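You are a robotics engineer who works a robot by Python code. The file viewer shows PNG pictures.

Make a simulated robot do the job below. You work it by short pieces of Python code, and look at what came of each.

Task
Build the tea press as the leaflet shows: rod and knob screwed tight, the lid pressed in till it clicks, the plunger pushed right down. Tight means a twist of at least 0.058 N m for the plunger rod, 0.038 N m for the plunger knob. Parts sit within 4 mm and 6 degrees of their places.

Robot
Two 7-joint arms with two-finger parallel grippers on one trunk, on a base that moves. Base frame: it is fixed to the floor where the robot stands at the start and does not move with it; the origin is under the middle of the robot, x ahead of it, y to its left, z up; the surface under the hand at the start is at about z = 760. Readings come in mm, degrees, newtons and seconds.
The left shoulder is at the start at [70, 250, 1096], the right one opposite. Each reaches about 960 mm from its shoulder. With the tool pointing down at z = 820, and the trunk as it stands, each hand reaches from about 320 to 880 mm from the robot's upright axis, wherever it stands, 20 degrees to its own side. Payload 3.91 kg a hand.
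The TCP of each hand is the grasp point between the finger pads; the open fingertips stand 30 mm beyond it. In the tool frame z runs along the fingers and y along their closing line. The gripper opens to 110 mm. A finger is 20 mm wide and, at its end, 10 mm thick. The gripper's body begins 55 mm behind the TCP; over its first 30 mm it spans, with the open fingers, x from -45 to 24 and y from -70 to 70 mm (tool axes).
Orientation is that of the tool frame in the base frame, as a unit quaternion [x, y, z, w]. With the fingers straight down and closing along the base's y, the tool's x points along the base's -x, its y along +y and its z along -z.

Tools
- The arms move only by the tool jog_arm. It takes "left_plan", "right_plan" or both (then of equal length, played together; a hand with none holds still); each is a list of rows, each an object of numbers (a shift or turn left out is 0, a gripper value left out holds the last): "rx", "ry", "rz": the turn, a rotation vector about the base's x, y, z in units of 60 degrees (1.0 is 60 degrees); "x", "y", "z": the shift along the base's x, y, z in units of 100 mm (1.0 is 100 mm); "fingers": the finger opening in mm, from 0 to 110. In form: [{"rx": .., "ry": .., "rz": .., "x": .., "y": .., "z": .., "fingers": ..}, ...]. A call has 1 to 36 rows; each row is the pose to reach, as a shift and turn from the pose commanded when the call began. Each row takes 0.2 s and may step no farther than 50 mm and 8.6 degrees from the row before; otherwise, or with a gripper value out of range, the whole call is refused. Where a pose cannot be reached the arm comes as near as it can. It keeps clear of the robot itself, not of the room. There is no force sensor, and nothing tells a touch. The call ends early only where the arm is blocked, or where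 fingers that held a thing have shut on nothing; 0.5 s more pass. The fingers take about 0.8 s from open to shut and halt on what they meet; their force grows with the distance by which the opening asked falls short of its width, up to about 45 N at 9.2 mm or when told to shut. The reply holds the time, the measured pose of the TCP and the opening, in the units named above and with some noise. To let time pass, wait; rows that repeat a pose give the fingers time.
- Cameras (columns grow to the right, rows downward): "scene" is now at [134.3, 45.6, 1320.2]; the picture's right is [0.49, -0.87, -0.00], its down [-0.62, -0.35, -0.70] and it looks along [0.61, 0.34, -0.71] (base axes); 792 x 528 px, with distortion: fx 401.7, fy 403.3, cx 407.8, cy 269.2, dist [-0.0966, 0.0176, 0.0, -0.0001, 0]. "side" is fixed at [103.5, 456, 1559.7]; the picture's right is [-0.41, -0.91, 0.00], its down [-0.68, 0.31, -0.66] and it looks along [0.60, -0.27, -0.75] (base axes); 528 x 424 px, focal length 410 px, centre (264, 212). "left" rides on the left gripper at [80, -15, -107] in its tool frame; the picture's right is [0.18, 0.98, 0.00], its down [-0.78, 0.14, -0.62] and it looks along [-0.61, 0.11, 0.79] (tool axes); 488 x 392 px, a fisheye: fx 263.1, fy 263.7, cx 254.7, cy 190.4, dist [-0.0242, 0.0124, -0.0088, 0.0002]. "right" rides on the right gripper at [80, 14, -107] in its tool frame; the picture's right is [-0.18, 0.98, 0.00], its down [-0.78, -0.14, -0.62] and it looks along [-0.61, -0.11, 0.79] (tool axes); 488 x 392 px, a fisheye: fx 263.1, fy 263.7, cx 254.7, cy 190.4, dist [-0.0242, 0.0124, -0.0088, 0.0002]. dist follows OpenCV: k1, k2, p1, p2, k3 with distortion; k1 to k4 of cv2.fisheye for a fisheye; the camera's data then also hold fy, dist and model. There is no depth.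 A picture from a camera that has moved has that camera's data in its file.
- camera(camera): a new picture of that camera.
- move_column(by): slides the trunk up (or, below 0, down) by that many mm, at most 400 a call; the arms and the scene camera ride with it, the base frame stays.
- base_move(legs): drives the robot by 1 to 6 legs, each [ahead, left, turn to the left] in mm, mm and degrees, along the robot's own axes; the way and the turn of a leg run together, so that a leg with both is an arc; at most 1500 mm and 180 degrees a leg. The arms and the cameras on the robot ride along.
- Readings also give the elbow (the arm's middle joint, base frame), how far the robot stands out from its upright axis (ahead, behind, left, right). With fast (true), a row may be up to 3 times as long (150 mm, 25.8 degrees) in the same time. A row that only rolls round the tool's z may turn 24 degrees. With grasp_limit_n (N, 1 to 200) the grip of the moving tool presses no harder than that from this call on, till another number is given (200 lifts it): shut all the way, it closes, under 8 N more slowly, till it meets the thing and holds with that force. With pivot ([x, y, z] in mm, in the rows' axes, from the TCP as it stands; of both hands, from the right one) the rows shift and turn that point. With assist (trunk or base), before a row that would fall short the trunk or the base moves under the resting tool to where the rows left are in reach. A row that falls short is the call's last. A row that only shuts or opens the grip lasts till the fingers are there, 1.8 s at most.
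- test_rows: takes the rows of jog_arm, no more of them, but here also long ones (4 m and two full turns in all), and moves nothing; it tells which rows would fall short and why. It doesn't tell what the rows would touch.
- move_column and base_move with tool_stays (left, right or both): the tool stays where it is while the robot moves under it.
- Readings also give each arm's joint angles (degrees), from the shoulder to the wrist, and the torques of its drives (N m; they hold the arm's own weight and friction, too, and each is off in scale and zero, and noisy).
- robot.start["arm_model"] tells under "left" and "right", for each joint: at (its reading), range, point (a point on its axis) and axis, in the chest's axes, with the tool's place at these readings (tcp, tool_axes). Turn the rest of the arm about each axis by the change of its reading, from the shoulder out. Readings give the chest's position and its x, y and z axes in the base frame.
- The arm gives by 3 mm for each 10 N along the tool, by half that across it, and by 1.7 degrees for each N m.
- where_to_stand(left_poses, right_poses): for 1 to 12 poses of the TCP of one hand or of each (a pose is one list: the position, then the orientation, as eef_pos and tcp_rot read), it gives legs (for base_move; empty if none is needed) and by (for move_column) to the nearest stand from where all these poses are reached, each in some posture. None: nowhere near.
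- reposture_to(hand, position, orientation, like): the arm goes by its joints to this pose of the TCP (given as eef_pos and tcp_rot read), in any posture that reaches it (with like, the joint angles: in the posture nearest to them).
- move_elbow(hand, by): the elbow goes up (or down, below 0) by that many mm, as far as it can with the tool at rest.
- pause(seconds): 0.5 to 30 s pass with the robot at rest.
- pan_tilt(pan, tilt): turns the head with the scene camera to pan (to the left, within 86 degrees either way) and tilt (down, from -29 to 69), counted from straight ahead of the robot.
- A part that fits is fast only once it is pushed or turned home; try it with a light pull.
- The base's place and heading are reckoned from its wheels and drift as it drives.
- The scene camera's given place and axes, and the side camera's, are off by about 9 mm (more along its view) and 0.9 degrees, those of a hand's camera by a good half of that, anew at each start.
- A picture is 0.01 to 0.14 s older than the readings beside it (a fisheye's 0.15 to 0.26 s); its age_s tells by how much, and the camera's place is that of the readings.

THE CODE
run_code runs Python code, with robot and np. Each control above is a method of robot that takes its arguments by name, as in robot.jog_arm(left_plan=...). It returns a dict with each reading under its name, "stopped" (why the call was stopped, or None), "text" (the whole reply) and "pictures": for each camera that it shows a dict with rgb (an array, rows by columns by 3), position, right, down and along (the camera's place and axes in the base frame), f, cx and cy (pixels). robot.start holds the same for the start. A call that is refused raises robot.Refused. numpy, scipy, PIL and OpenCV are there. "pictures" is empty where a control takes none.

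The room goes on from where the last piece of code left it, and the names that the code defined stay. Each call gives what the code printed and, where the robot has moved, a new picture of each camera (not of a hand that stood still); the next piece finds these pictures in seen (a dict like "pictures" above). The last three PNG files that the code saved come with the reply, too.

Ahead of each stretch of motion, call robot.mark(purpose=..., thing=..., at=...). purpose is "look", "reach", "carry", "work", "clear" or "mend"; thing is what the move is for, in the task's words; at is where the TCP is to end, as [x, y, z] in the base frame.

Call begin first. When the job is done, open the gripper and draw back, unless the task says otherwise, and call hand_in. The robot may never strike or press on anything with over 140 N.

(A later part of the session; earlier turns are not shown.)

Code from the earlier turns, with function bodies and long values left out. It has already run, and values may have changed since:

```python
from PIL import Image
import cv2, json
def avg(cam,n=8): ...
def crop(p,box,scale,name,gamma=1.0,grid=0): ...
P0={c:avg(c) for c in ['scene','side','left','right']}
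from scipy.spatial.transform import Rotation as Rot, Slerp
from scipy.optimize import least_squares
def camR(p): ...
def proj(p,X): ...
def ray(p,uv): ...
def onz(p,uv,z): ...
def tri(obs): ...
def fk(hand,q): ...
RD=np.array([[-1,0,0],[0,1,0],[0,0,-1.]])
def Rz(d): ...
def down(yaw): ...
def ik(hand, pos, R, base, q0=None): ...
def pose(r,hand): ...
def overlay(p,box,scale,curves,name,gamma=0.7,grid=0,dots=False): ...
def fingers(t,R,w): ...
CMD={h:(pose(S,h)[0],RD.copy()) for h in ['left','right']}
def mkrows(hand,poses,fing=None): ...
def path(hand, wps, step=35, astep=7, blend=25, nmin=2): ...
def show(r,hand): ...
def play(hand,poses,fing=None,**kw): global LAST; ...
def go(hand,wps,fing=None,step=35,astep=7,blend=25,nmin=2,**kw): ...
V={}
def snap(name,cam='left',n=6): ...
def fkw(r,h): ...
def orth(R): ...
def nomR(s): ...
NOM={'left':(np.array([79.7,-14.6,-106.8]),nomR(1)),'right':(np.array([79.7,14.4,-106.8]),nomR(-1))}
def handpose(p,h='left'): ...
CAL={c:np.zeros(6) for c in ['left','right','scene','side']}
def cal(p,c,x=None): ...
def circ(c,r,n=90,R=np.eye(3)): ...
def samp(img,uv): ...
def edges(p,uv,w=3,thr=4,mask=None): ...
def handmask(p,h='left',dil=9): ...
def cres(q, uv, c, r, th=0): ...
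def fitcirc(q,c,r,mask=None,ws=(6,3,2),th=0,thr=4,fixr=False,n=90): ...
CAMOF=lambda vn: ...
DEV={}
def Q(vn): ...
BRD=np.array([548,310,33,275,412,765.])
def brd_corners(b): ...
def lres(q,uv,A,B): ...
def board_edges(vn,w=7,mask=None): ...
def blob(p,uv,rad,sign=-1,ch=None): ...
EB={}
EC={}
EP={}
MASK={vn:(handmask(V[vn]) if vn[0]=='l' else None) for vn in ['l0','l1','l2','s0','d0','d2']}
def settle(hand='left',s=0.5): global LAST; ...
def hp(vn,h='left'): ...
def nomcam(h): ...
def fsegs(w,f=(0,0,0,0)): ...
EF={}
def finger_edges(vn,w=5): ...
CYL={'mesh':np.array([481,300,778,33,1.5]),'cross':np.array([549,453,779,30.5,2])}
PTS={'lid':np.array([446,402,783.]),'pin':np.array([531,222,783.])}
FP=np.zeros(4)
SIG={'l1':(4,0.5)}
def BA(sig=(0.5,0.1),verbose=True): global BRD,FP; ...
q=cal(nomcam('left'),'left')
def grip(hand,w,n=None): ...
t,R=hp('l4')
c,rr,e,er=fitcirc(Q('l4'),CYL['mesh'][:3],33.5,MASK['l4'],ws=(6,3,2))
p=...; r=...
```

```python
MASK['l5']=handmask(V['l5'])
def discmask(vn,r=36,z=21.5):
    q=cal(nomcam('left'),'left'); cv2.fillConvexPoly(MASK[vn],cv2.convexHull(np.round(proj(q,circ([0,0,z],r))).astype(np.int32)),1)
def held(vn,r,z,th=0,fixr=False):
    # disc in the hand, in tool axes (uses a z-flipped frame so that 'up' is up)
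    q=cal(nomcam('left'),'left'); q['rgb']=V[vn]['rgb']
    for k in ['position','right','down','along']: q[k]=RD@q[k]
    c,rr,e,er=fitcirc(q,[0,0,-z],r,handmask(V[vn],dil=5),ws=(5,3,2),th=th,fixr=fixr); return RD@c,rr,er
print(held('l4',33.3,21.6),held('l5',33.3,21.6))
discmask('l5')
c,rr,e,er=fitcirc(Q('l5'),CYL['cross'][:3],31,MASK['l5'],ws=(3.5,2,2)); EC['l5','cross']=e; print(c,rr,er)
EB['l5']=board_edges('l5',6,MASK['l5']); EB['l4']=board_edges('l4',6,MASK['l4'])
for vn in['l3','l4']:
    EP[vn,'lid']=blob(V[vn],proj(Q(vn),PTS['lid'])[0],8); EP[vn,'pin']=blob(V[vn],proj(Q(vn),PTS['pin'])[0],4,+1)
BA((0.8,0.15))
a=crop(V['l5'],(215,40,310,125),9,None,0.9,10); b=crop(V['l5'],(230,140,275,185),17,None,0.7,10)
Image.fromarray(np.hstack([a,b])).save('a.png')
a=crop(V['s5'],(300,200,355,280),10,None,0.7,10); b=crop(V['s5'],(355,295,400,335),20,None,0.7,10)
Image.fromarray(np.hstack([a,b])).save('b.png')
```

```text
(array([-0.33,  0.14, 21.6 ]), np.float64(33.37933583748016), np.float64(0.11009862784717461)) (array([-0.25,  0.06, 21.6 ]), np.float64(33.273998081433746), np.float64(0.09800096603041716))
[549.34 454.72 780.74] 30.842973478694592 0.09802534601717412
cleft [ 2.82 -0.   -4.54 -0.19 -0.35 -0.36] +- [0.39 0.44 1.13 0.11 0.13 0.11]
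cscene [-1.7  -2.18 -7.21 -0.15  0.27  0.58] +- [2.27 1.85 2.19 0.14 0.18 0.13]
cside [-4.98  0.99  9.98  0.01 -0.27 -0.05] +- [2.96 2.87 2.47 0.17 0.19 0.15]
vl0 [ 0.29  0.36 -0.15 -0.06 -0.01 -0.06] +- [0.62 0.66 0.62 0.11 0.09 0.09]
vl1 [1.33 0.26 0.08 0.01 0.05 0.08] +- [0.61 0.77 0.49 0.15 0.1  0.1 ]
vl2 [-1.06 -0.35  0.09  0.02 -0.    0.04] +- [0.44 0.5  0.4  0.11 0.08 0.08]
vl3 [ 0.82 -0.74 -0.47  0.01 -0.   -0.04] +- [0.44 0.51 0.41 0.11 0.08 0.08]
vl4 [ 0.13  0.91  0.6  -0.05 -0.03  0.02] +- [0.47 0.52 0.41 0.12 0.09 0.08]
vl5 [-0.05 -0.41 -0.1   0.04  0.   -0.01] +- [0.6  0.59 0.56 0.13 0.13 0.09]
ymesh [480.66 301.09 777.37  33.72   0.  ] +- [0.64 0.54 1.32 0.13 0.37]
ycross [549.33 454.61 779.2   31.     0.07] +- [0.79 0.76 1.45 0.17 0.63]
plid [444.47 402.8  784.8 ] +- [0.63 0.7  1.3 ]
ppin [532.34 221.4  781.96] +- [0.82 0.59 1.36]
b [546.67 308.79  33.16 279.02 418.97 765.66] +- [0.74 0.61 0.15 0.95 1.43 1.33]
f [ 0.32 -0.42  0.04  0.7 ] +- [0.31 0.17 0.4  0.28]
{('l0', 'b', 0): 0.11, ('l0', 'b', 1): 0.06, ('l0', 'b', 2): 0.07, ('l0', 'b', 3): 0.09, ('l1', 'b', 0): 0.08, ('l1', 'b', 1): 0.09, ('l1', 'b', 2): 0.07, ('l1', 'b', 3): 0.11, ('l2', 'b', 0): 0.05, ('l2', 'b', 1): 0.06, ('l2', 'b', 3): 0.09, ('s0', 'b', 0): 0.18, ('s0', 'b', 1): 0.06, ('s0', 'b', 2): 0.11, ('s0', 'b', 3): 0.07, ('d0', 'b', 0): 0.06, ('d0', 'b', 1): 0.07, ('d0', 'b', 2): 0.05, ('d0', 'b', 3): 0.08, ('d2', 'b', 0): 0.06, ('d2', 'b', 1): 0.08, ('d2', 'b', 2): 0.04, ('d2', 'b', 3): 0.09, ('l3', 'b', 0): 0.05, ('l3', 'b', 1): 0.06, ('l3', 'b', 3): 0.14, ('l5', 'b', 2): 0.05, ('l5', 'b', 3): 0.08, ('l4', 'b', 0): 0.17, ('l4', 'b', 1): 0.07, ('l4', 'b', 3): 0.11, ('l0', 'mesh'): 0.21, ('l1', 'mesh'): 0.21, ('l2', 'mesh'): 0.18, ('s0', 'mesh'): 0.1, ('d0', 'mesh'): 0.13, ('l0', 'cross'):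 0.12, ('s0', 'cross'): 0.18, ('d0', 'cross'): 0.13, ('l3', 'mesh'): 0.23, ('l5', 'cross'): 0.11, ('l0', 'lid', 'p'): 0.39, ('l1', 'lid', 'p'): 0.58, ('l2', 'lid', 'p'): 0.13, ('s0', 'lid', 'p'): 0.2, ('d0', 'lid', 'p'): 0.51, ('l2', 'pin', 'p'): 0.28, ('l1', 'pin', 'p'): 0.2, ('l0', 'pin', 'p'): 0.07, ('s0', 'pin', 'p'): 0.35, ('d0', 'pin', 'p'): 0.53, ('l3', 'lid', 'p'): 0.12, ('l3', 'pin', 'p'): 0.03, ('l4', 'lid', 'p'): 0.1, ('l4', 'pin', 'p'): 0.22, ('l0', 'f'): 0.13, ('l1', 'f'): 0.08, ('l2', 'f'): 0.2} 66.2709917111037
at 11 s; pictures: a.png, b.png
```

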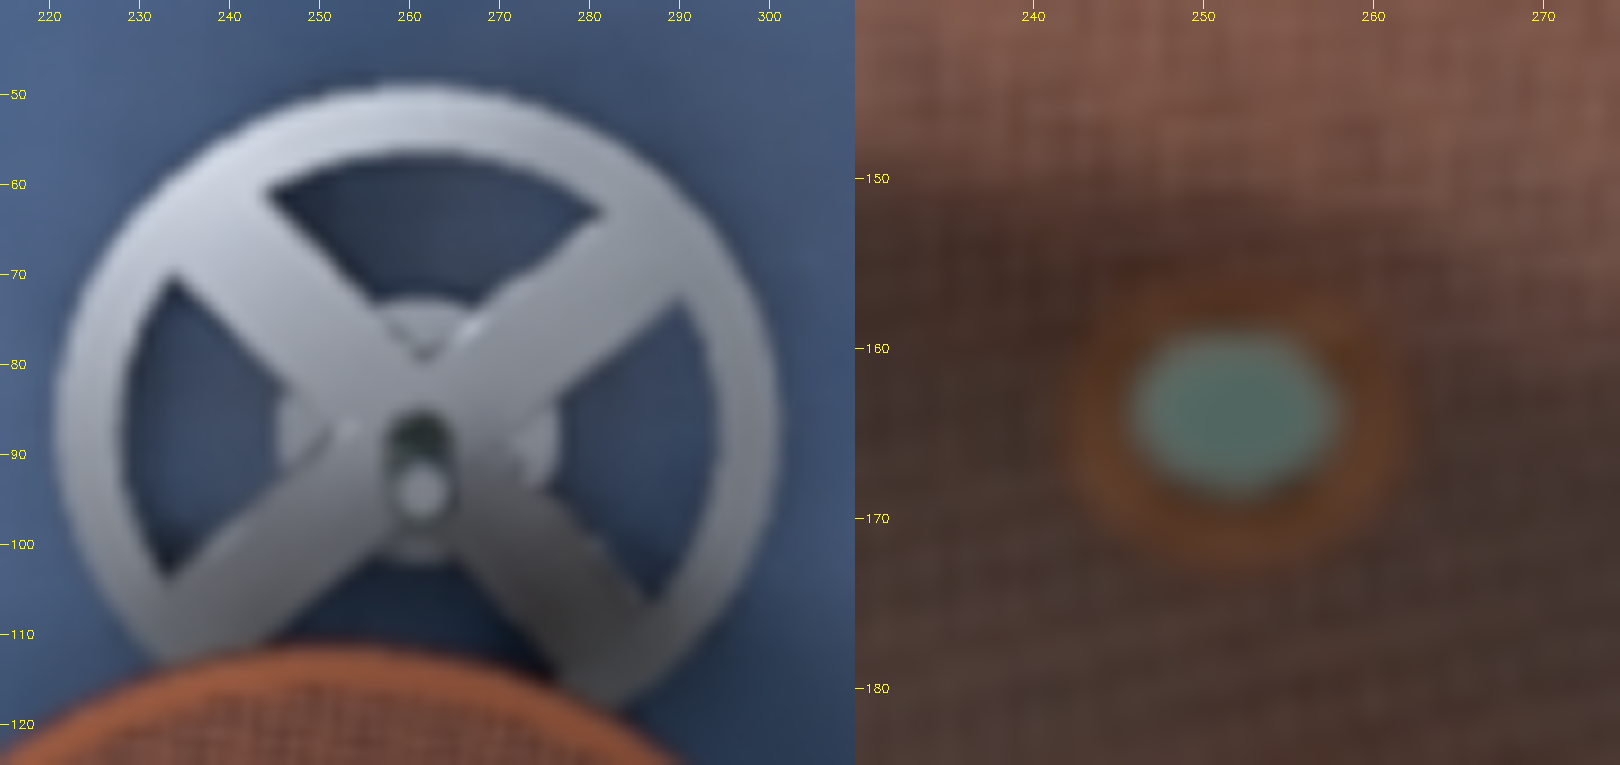

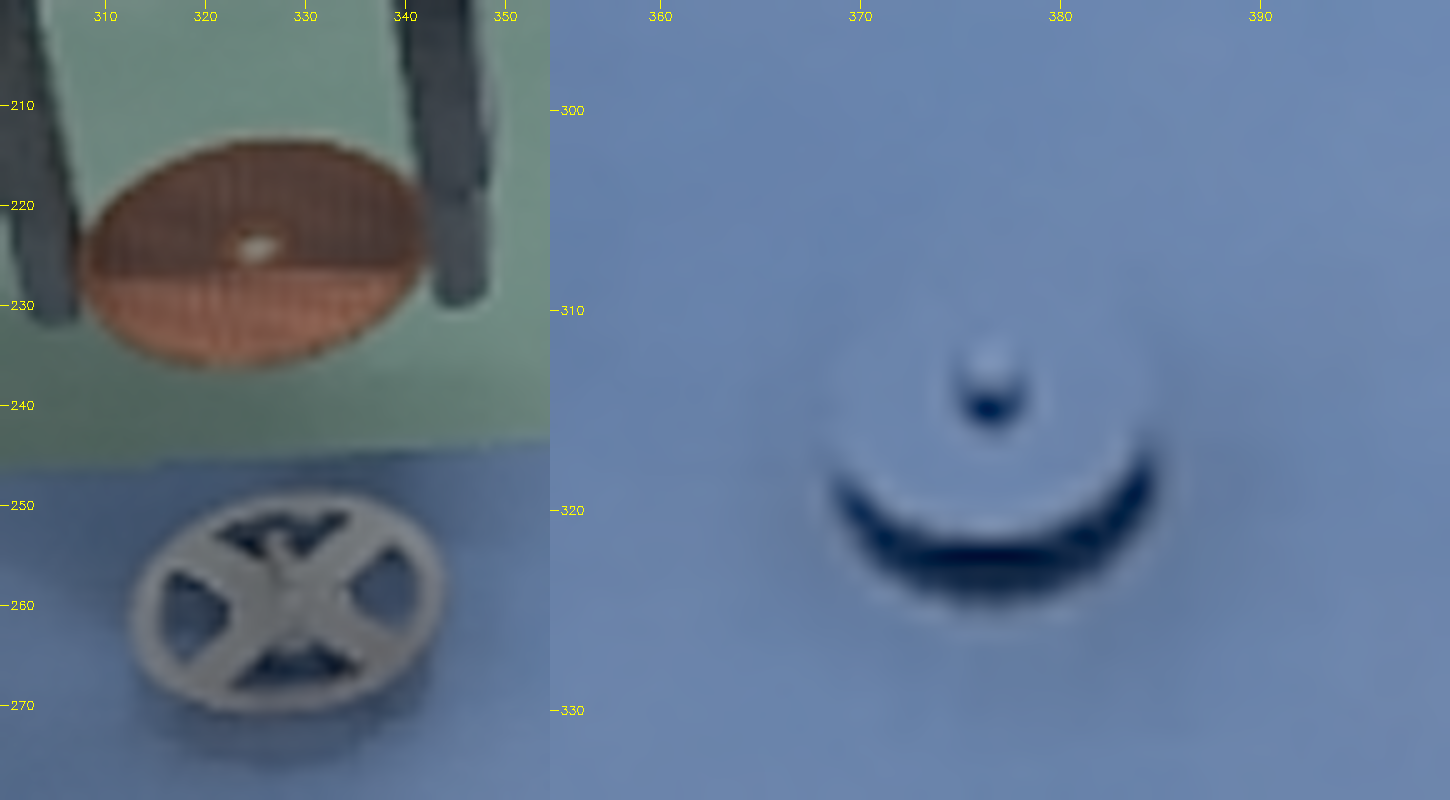

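```python
def onaxis(q,uv,xy):
    d=ray(q,uv)[0]; o=q['position']; t=((np.array(xy[:2])-o[:2])@d[:2])/(d[:2]@d[:2]); return o+t*d
print(onaxis(Q('l5'),(261.3,94.3),CYL['cross']),onaxis(Q('s5'),(327.1,253.4),CYL['cross']),onaxis(Q('d0'),(179.1,311),CYL['cross']))
def truepose(vn,h='left'):
    q=Q(vn); n=cal(nomcam(h),h); R=camR(q)@camR(n).T; return q['position']-R@n['position'],R
def tp(vn,h='left'):
    t,R=truepose(vn,h); tc,Rc=V[vn]['cmd'][h]; rd=V[vn]['reading']
    print(vn,'true',t,'-cmd',t-tc,Rot.from_matrix(R@Rc.T).as_rotvec(degrees=True),'-read',t-pose(rd,h)[0],'-cam',t-handpose(V[vn],h)[0],'-fk',t-fkw(rd,h)[0]); return t,R
for vn in ['l0','l2','l3','l4','l5']: tp(vn)
t,R=truepose('l4'); print(R.T@(CYL['mesh'][:3]-t)); print(held('l5',33.3,22.3))
```

```text
[549.33 454.61 795.64] [549.23 454.71 795.74] [549.33 454.02 795.4 ]
l0 true [ 537.09  354.49 1041.69] -cmd [-0.61  0.49  0.39] [-0.05  0.03 -0.04] -read [-0.61  0.49  0.39] -cam [0.26 0.32 0.43] -fk [ 3.37  1.31 -3.14]
l2 true [482.93 298.66 833.16] -cmd [ 0.93 -1.34  3.16] [-0.01  0.24 -0.29] -read [0.63 0.36 0.66] -cam [ 0.53 -0.96 -0.31] -fk [ 3.61  1.09 -2.32]
l3 true [478.77 300.46 800.32] -cmd [-0.73 -1.34  0.82] [-0.04  0.25 -0.3 ] -read [-0.33 -0.94  0.32] -cam [-1.21  0.01 -0.1 ] -fk [ 4.08  1.31 -2.08]
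l4 true [479.24 301.01 800.53] -cmd [-0.26 -0.79  1.03] [-0.1   0.16  0.14] -read [-0.16 -0.59  0.43] -cam [0.84 0.84 0.17] -fk [ 3.55  0.97 -2.17]
l5 true [573.67 468.99 867.13] -cmd [-1.33 -2.01  2.13] [-0.19  0.12  0.12] -read [-0.73 -0.81  1.23] -cam [-0.3  -0.34 -0.22] -fk [ 3.94  0.35 -1.98]
[-1.32 -0.69 23.16]
(array([-0.67,  0.11, 22.3 ]), np.float64(33.40261652167794), np.float64(0.09623431281899766))
at 11 s; pictures: none, as the robot has not moved
```

```python
def locate(vn,extra=None,sig=(0.8,0.15)):
    # refine this view's pose on the board's edges (and known circles / points)
    C=brd_corners(BRD); q0=cal(V[vn],CAMOF(vn)); DEV.pop(vn,None)
    for w in (6,3):
        EB[vn]=board_edges(vn,w,MASK[vn])
        def f(x):
            q=cal(q0,None,x); R=[lres(q,e,C[i],C[(i+1)%4])/(1.2 if i==0 else 0.6) for i,e in enumerate(EB[vn]) if len(e)]
            R+=[cres(q,e,CYL[k][:3],CYL[k][3],CYL[k][4])/.5 for (v,k),e in EC.items() if v==vn]
            R+=[(proj(q,PTS[k])[0]-e)/.2 for (v,k),e in EP.items() if v==vn]
            rr=np.concatenate(R); return np.r_[np.sign(rr)*np.sqrt(np.log1p(rr**2)),x/np.repeat(sig,3)]
        s=least_squares(f,np.zeros(6)); DEV[vn]=s.x
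    print('  located',[len(e) for e in EB[vn]],s.x,round(s.cost,1)); return tp(vn,CAMOF(vn))
r=go('left',[((551,456.5,838),down(32)),((549.5,455.6,822.3),down(32))],None,step=14,blend=12)
settle(); p=snap('l6'); snap('s6','scene'); MASK['l6']=handmask(p); discmask('l6',35.5,22.8)
t,R=locate('l6')
c,rr,e,er=fitcirc(Q('l6'),CYL['cross'][:3],31,MASK['l6'],ws=(3.5,2,2),fixr=True); print(c,rr,er,len(e))
h=held('l6',33.5,22.8); print(h,'mesh at',t+R@h[0])
overlay(Q('l6'),(150,70,380,240),5,[e,[[549.33,454.61,795.6]]],'a.png',dots=True)
crop(V['s6'],(295,220,360,280),14,'b.png',0.7,10)
```

```text
left t 12.4 stop None pos [548.  453.4 824.4] err [-1.5 -2.2  2.1] rerr [-0.03  0.11  0.05] w 66.2
   q [66.7, 70.2, -72.9, 101.0, 81.4, -86.6, 62.1] tq [14.71, 6.08, 9.45, 3.34, -0.01, -0.19, 0.03] elbow [216.4, 620.2, 1042.0] chest [4.2, 1.4, 1096.1]
left t 12.9 stop None pos [547.9 453.7 824. ] err [-1.6 -1.9  1.7] rerr [-0.03  0.11  0.05] w 66.2
   q [66.7, 70.2, -72.9, 101.0, 81.4, -86.5, 62.0] tq [14.57, 6.65, 8.82, 4.07, -0.1, -0.22, 0.06] elbow [211.5, 618.9, 1042.2] chest [4.2, 1.4, 1096.1]
  located [0, 0, 30, 30] [ 0.14 -0.12 -0.04  0.03  0.01 -0.01] 0.7
l6 true [547.38 454.14 824.49] -cmd [-2.12 -1.46  2.19] [-0.08  0.08  0.14] -read [-0.52  0.44  0.49] -cam [-0.24 -0.01 -0.1 ] -fk [ 4.01  0.97 -1.99]
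[549.78 454.85 779.2 ] 30.999999362477013 0.0886607513115297 15
(array([-0.96,  0.19, 22.8 ]), np.float64(33.55145368625197), np.float64(0.10303808870178807)) mesh at [548.06 454.78 801.69]
at 13 s; pictures: scene, left, side, a.png, b.png
```

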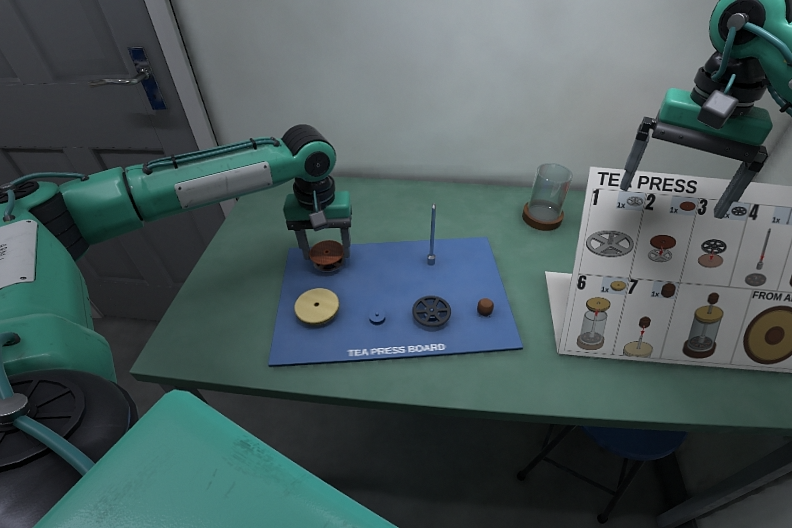

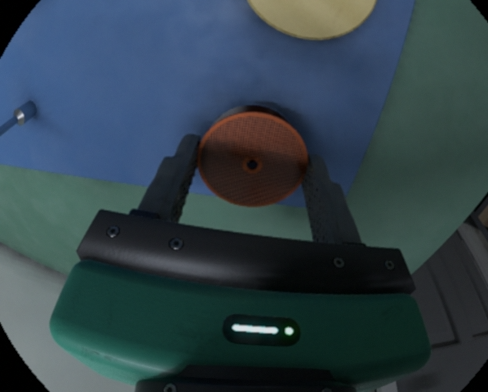

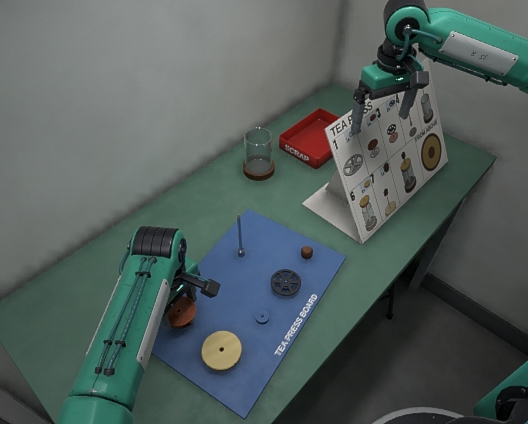

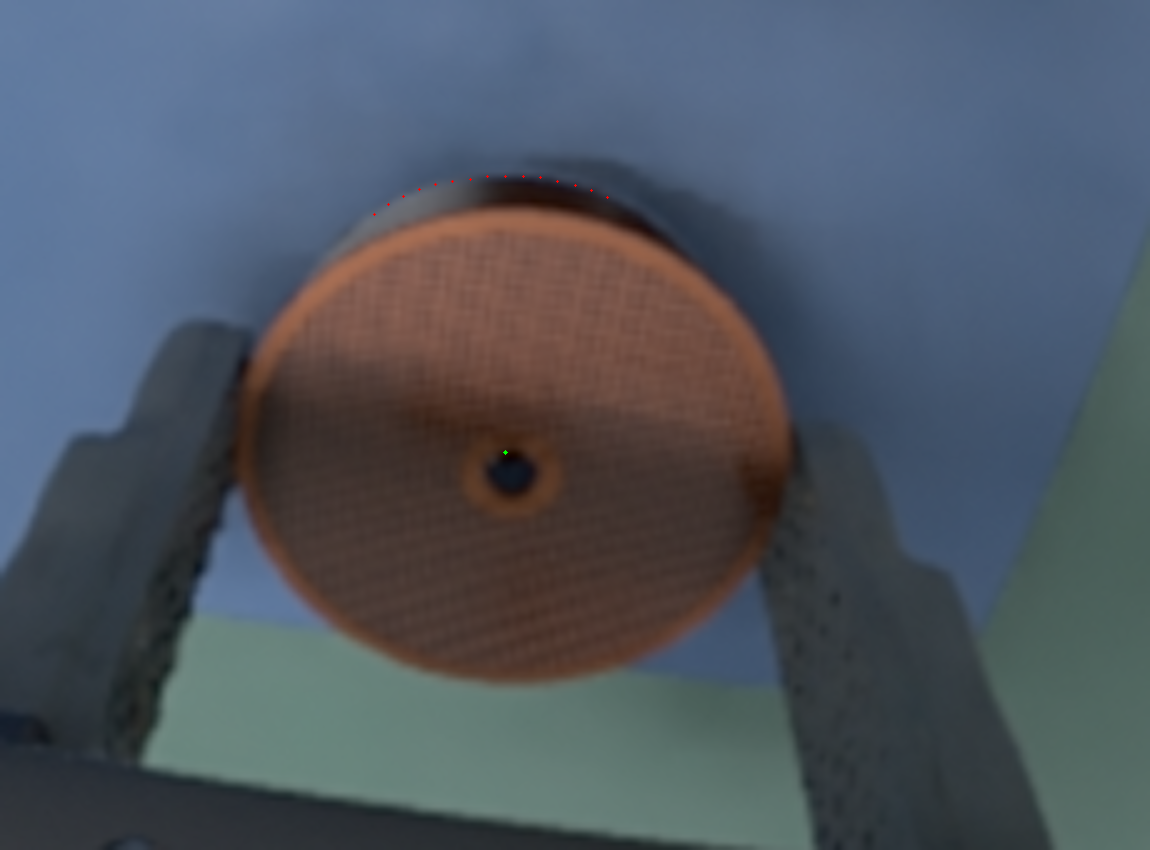

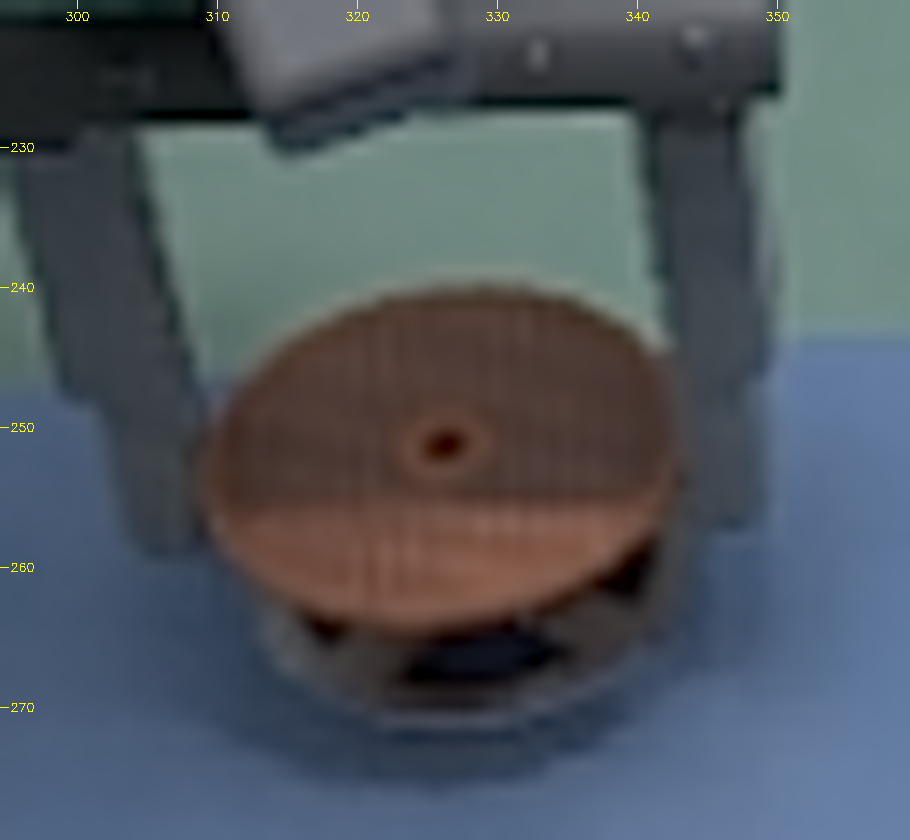

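```python
t0,R0=CMD['left']
r=play('left',[(t0+[1.4,-0.1,dz],R0) for dz in (-1.5,-3.5,-6,-9,-13,-17,-20.3)])
settle(); p=snap('l7'); snap('s7','scene'); MASK['l7']=handmask(p); discmask('l7',35.5,22.8)
t,R=locate('l7'); h=held('l7',33.5,22.8); print(h,'mesh at',t+R@h[0])
overlay(Q('l7'),(150,70,380,240),5,[[[549.33,454.61,795.6]]],'a.png',dots=True)
crop(V['s7'],(295,220,360,280),14,'b.png',0.7,10)
```

```text
left t 14.7 stop None pos [549.6 455.  804. ] err [-1.3 -0.5  2. ] rerr [-0.14  0.08  0.05] w 66.2
   q [66.6, 69.7, -75.5, 99.8, 80.8, -83.8, 61.7] tq [15.11, 6.42, 8.53, 3.65, -0.08, -0.14, 0.02] elbow [215.3, 618.6, 1038.7] chest [4.1, 1.4, 1096.2]
left t 15.2 stop None pos [549.7 455.2 803.6] err [-1.2 -0.3  1.6] rerr [-0.03  0.11  0.05] w 66.2
   q [66.6, 69.7, -75.5, 99.8, 80.7, -83.7, 61.7] tq [15.0, 6.01, 8.58, 4.53, 0.04, -0.28, 0.09] elbow [215.3, 618.6, 1038.7] chest [4.2, 1.4, 1096.2]
  located [0, 0, 34, 30] [ 0.02 -0.   -0.01 -0.    0.   -0.07] 0.7
l7 true [549.57 455.83 803.15] -cmd [-1.33  0.33  1.15] [-0.15  0.11  0.16] -read [-0.13  0.63 -0.45] -cam [-0.02  0.01  0.  ] -fk [ 3.54  1.47 -3.43]
(array([-1.03,  0.17, 22.8 ]), np.float64(33.60619843548082), np.float64(0.10027377137164514)) mesh at [550.31 456.46 780.34]
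at 15 s; pictures: scene, left, side, a.png, b.png
```

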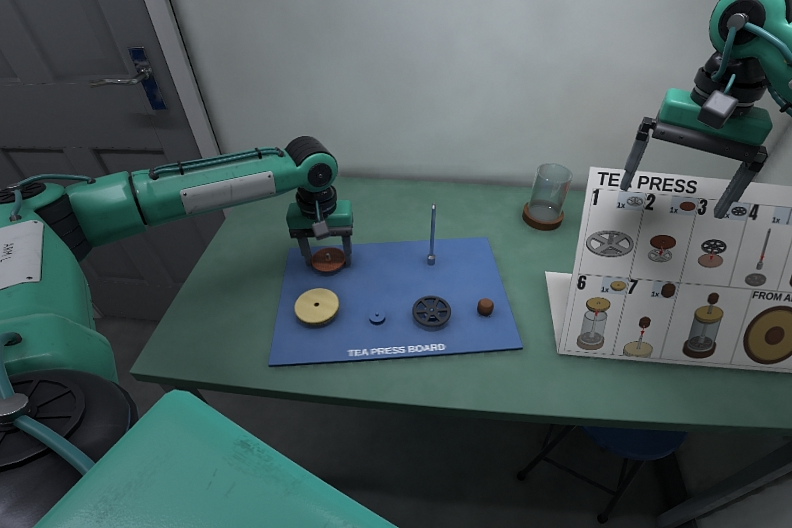

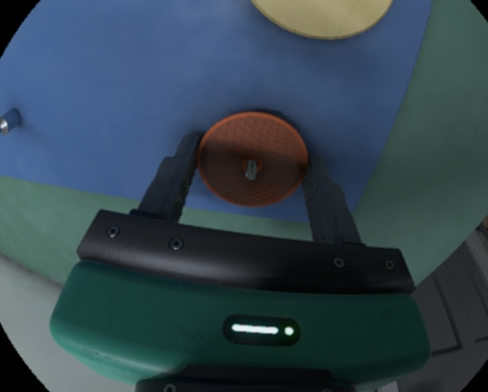

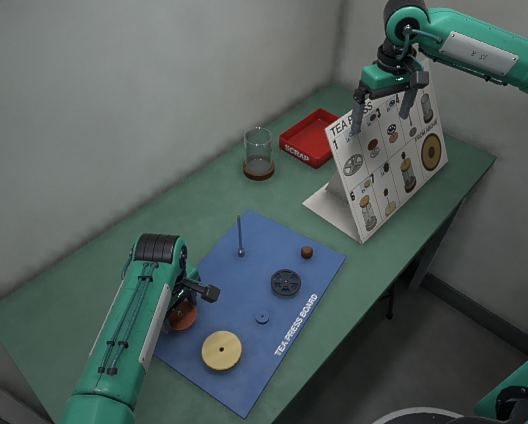

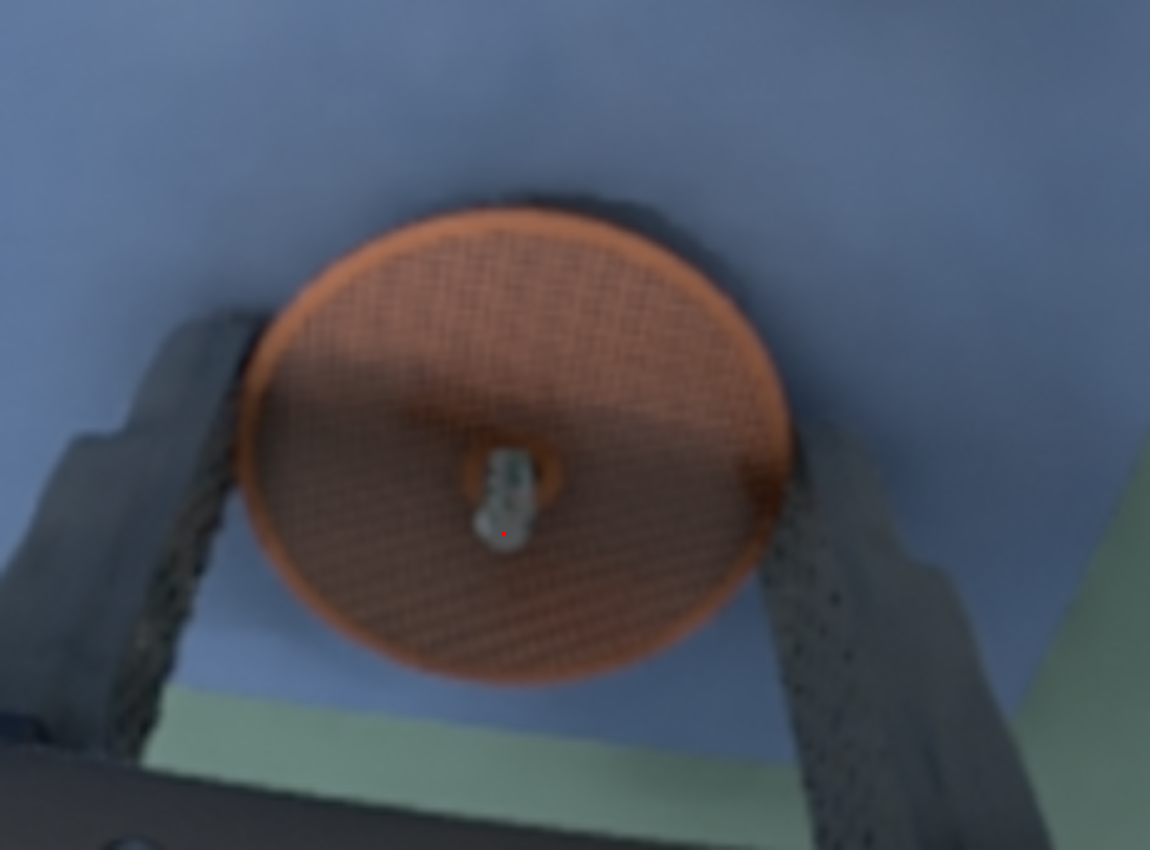

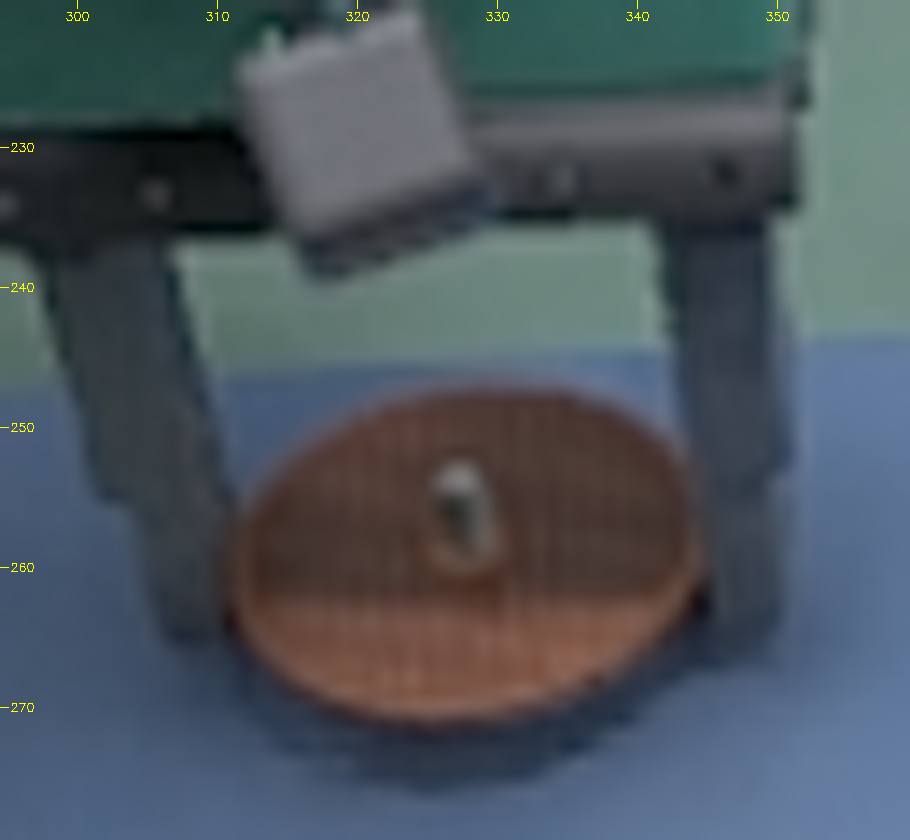

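```python
def chan(q,w):
    qq=dict(q); g=q['rgb'].astype(float); qq['rgb']=np.stack([(g@np.array(w,float))/(g.sum(2)+20)*300]*3,-1); return qq
def hull(q,c,r,th,n=90):
    uv=np.vstack([proj(q,circ(c,r,120)),proj(q,circ(np.array(c)-[0,0,th],r,120))]).astype(np.float32)
    h=cv2.convexHull(uv)[:,0].astype(float); h=np.vstack([h,h[:1]]); s=np.r_[0,np.cumsum(np.linalg.norm(np.diff(h,axis=0),axis=1))]; u=np.linspace(0,s[-1],n)
    return np.stack([np.interp(u,s,h[:,0]),np.interp(u,s,h[:,1])],1)
def fitcyl(views,y,w=(1,0,-1),ws=(4,2.5,2)):
    y=np.array(y,float)
    for ww in ws:
        ee={vn:edges(chan(Q(vn),w),hull(Q(vn),y[:3],y[3],y[4]),ww,3,MASK.get(vn)) for vn in views}; qs={vn:Q(vn) for vn in views}
        s=least_squares(lambda x:np.concatenate([cres(qs[vn],e,x[:3],x[3],x[4]) for vn,e in ee.items() if len(e)]),y,loss='cauchy',f_scale=0.4); y=s.x
    print(y,np.median(np.abs(s.fun)).round(2),{k:len(e) for k,e in ee.items()}); return y,ee
ysp,esp=fitcyl(['l0','l1','l2','l3','l4','s0','d0'],[532.3,221.4,781,32,4.5])
yl,el=fitcyl(['l0','l1','l2','l3','l4','l6','s0','d0'],[444.5,402.8,784.8,38.3,8])
a=overlay(Q('l4'),(50,85,170,205),6,[circ(ysp[:3],ysp[3]),circ(ysp[:3]-[0,0,ysp[4]],ysp[3])],None,0.6)
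b=overlay(Q('l4'),(330,150,450,270),6,[circ(yl[:3],yl[3]),circ(yl[:3]-[0,0,yl[4]],yl[3])],None,0.6)
Image.fromarray(np.hstack([a,b])).save('a.png')
a=crop(V['l5'],(0,40,80,110),8,None,0.8,10); b=crop(V['l6'],(0,80,80,150),8,None,0.8,10)
c=crop(V['l0'],(150,120,230,190),8,None,0.8,10); d=crop(V['d5'],(220,208,277,258),11.23,None,0.8,10)[:560,:640]
Image.fromarray(np.vstack([np.hstack([a,b]),np.hstack([c,d])])).save('b.png')
```

```text
[531.97 221.53 780.27  32.08   2.39] 0.28 {'l0': 90, 'l1': 86, 'l2': 66, 'l3': 67, 'l4': 85, 's0': 77, 'd0': 82}
[444.15 402.76 784.55  39.4    7.65] 0.26 {'l0': 64, 'l1': 90, 'l2': 50, 'l3': 44, 'l4': 48, 'l6': 33, 's0': 90, 'd0': 90}
at 15 s; pictures: a.png, b.png
```

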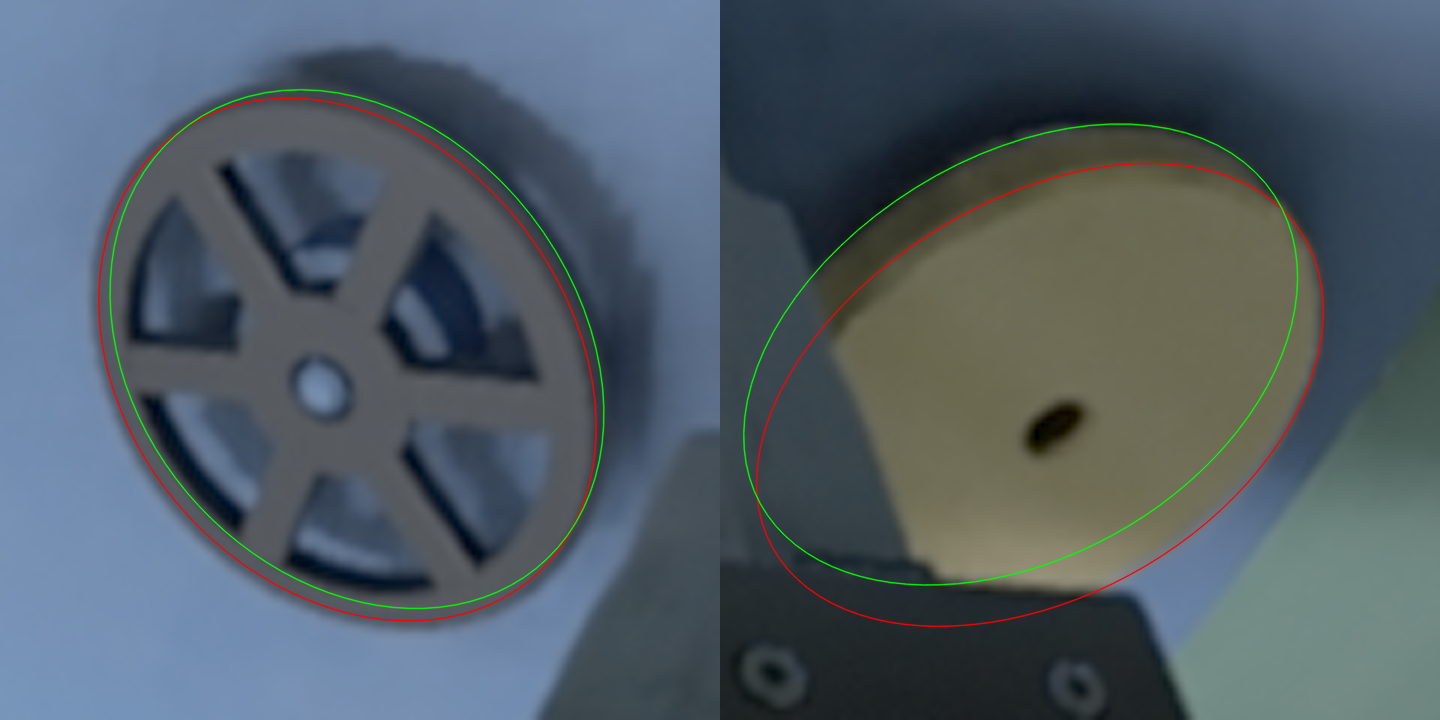

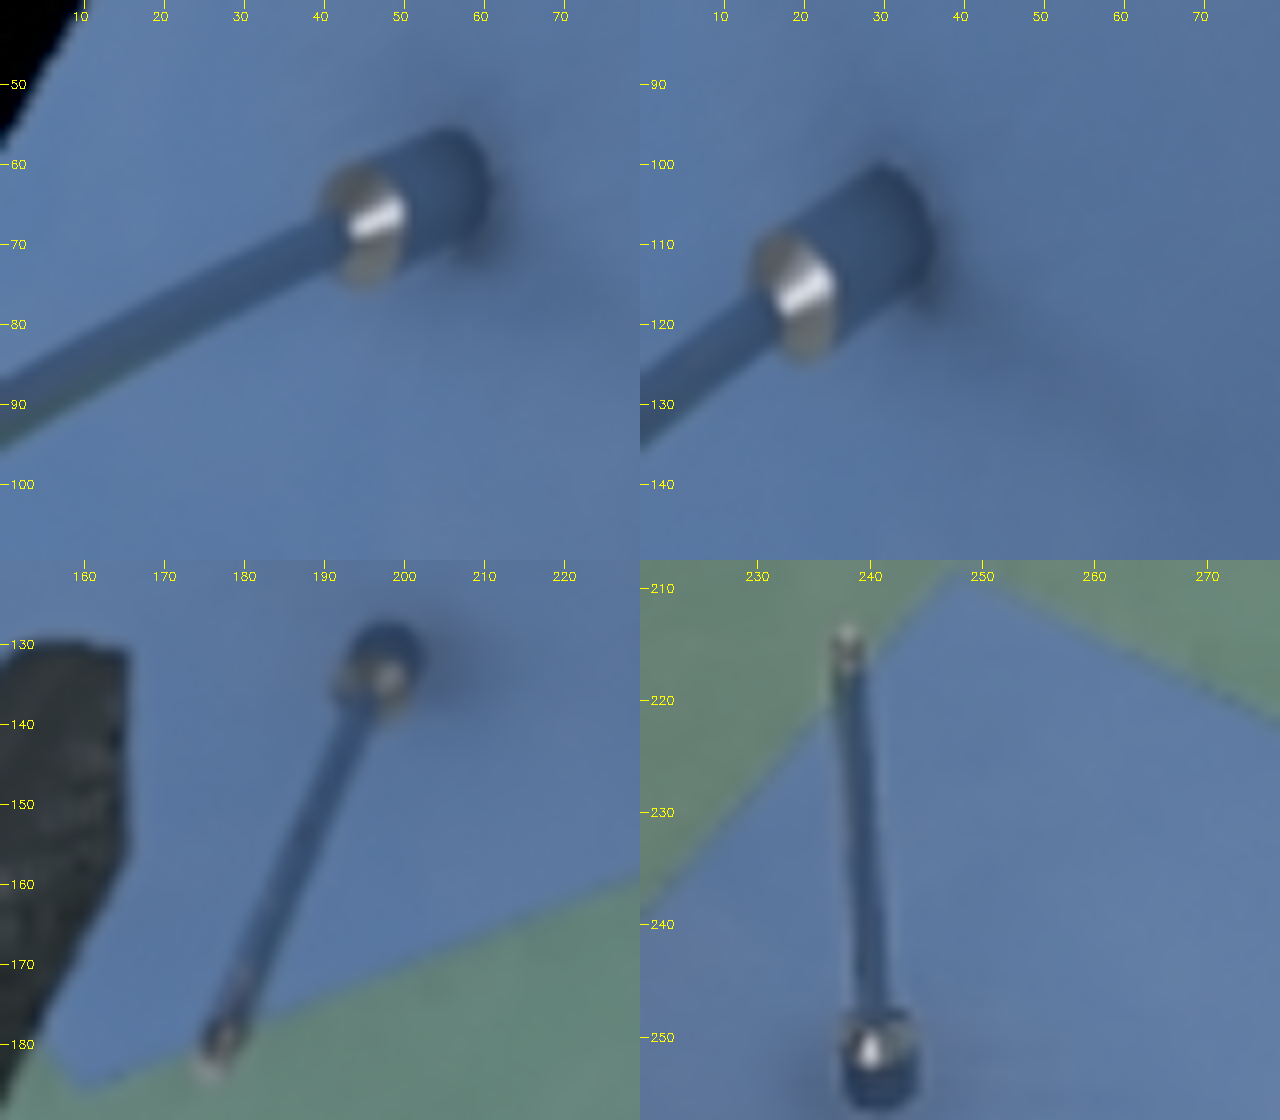

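```python
FKO=np.array([3.85,1.0,-2.15])
def locate(vn,sig=(1.0,0.15),fko=None,fks=0.35):
    C=brd_corners(BRD); h=CAMOF(vn); q0=cal(V[vn],h); DEV.pop(vn,None); n=cal(nomcam(h),h); rd=V[vn]['reading']
    tf=fkw(rd,h)[0]+(FKO if fko is None else fko); tr=pose(rd,h)[0]
    for w in (6,3):
        EB[vn]=board_edges(vn,w,MASK[vn])
        def f(x):
            q=cal(q0,None,x); R=[np.zeros(1)]+[lres(q,e,C[i],C[(i+1)%4])/(1.2 if i==0 else 0.6) for i,e in enumerate(EB[vn]) if len(e)]
            R+=[cres(q,e,CYL[k][:3],CYL[k][3],CYL[k][4])/.5 for (v,k),e in EC.items() if v==vn]
            R+=[(proj(q,PTS[k])[0]-e)/.2 for (v,k),e in EP.items() if v==vn]
            t=q['position']-camR(q)@camR(n).T@n['position']
            rr=np.concatenate(R); return np.r_[np.sign(rr)*np.sqrt(np.log1p(rr**2)),x/np.repeat(sig,3),(t-tf)/fks,(t-tr)/1.0]
        s=least_squares(f,np.zeros(6)); DEV[vn]=s.x
    print('  located',[len(e) for e in EB[vn]],s.x,round(s.cost,1)); return tp(vn,h)
robot.mark(purpose='clear',thing='filter mesh',at=[550,455,840])
grip('left',84)
robot.mark(purpose='reach',thing='spiral plate',at=[532,221.5,802])
t0,R0=CMD['left']
r=go('left',[(t0+[0,0,48],R0),((538,338,872),R0),((532.6,222.6,850),R0),((532.6,222.6,801),R0)],None,step=28,blend=18)
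settle(); p=snap('l8'); snap('s8','scene'); MASK['l8']=handmask(p)
EP['l8','pin']=blob(V['l8'],proj(Q('l8'),PTS['pin'])[0],4.5,+1)
t,R=locate('l8'); print(R.T@(PTS['pin']-t),held('l8',32.3,t[2]-781,th=4))
overlay(Q('l8'),(150,70,380,240),5,[circ([532.1,221.5,781],32.3)],'a.png',0.6)
crop(V['s8'],(295,220,360,280),14,'b.png',0.7,10)
```

```text
left t 15.7 stop None pos [549.5 455.5 802.8] err [-1.4 -0.   0.8] rerr [-0.17  0.19  0.05] w 84.0
   q [66.6, 69.6, -75.5, 99.7, 80.8, -83.8, 61.7] tq [15.25, 6.69, 9.05, 4.38, -0.06, -0.26, 0.17] elbow [217.5, 618.9, 1039.2] chest [4.2, 1.4, 1096.2]
left t 19.4 stop None pos [530.3 218.4 802.2] err [-2.3 -4.2  1.2] rerr [-0.17  0.19  0.05] w 84.0
   q [68.2, 48.2, -78.3, 111.3, 74.9, -90.6, 93.6] tq [18.66, 2.5, 8.03, 5.31, -0.09, -0.11, 0.01] elbow [334.7, 532.1, 994.3] chest [4.9, 2.2, 1096.3]
left t 19.9 stop None pos [530.3 218.7 802.4] err [-2.3 -3.9  1.4] rerr [-0.17  0.19  0.05] w 84.0
   q [68.2, 48.2, -78.3, 111.3, 74.9, -90.6, 93.6] tq [19.48, 3.22, 8.44, 5.21, -0.06, -0.25, 0.14] elbow [334.7, 532.1, 994.3] chest [4.8, 2.3, 1096.3]
  located [38, 31, 0, 18] [ 0.66  0.63  1.44  0.12 -0.06 -0.05] 9.7
l8 true [529.92 220.2  802.7 ] -cmd [-2.68 -2.4   1.7 ] [-0.31  0.14  0.05] -read [-0.38  1.5   0.3 ] -cam [ 0.52  1.15 -0.92] -fk [ 3.61  0.35 -2.79]
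[-2.8  -0.2  20.73] (array([-2.61,  0.45, 21.7 ]), np.float64(33.07152876272172), np.float64(0.22815658241170342))
at 20 s; pictures: scene, left, side, a.png, b.png
```

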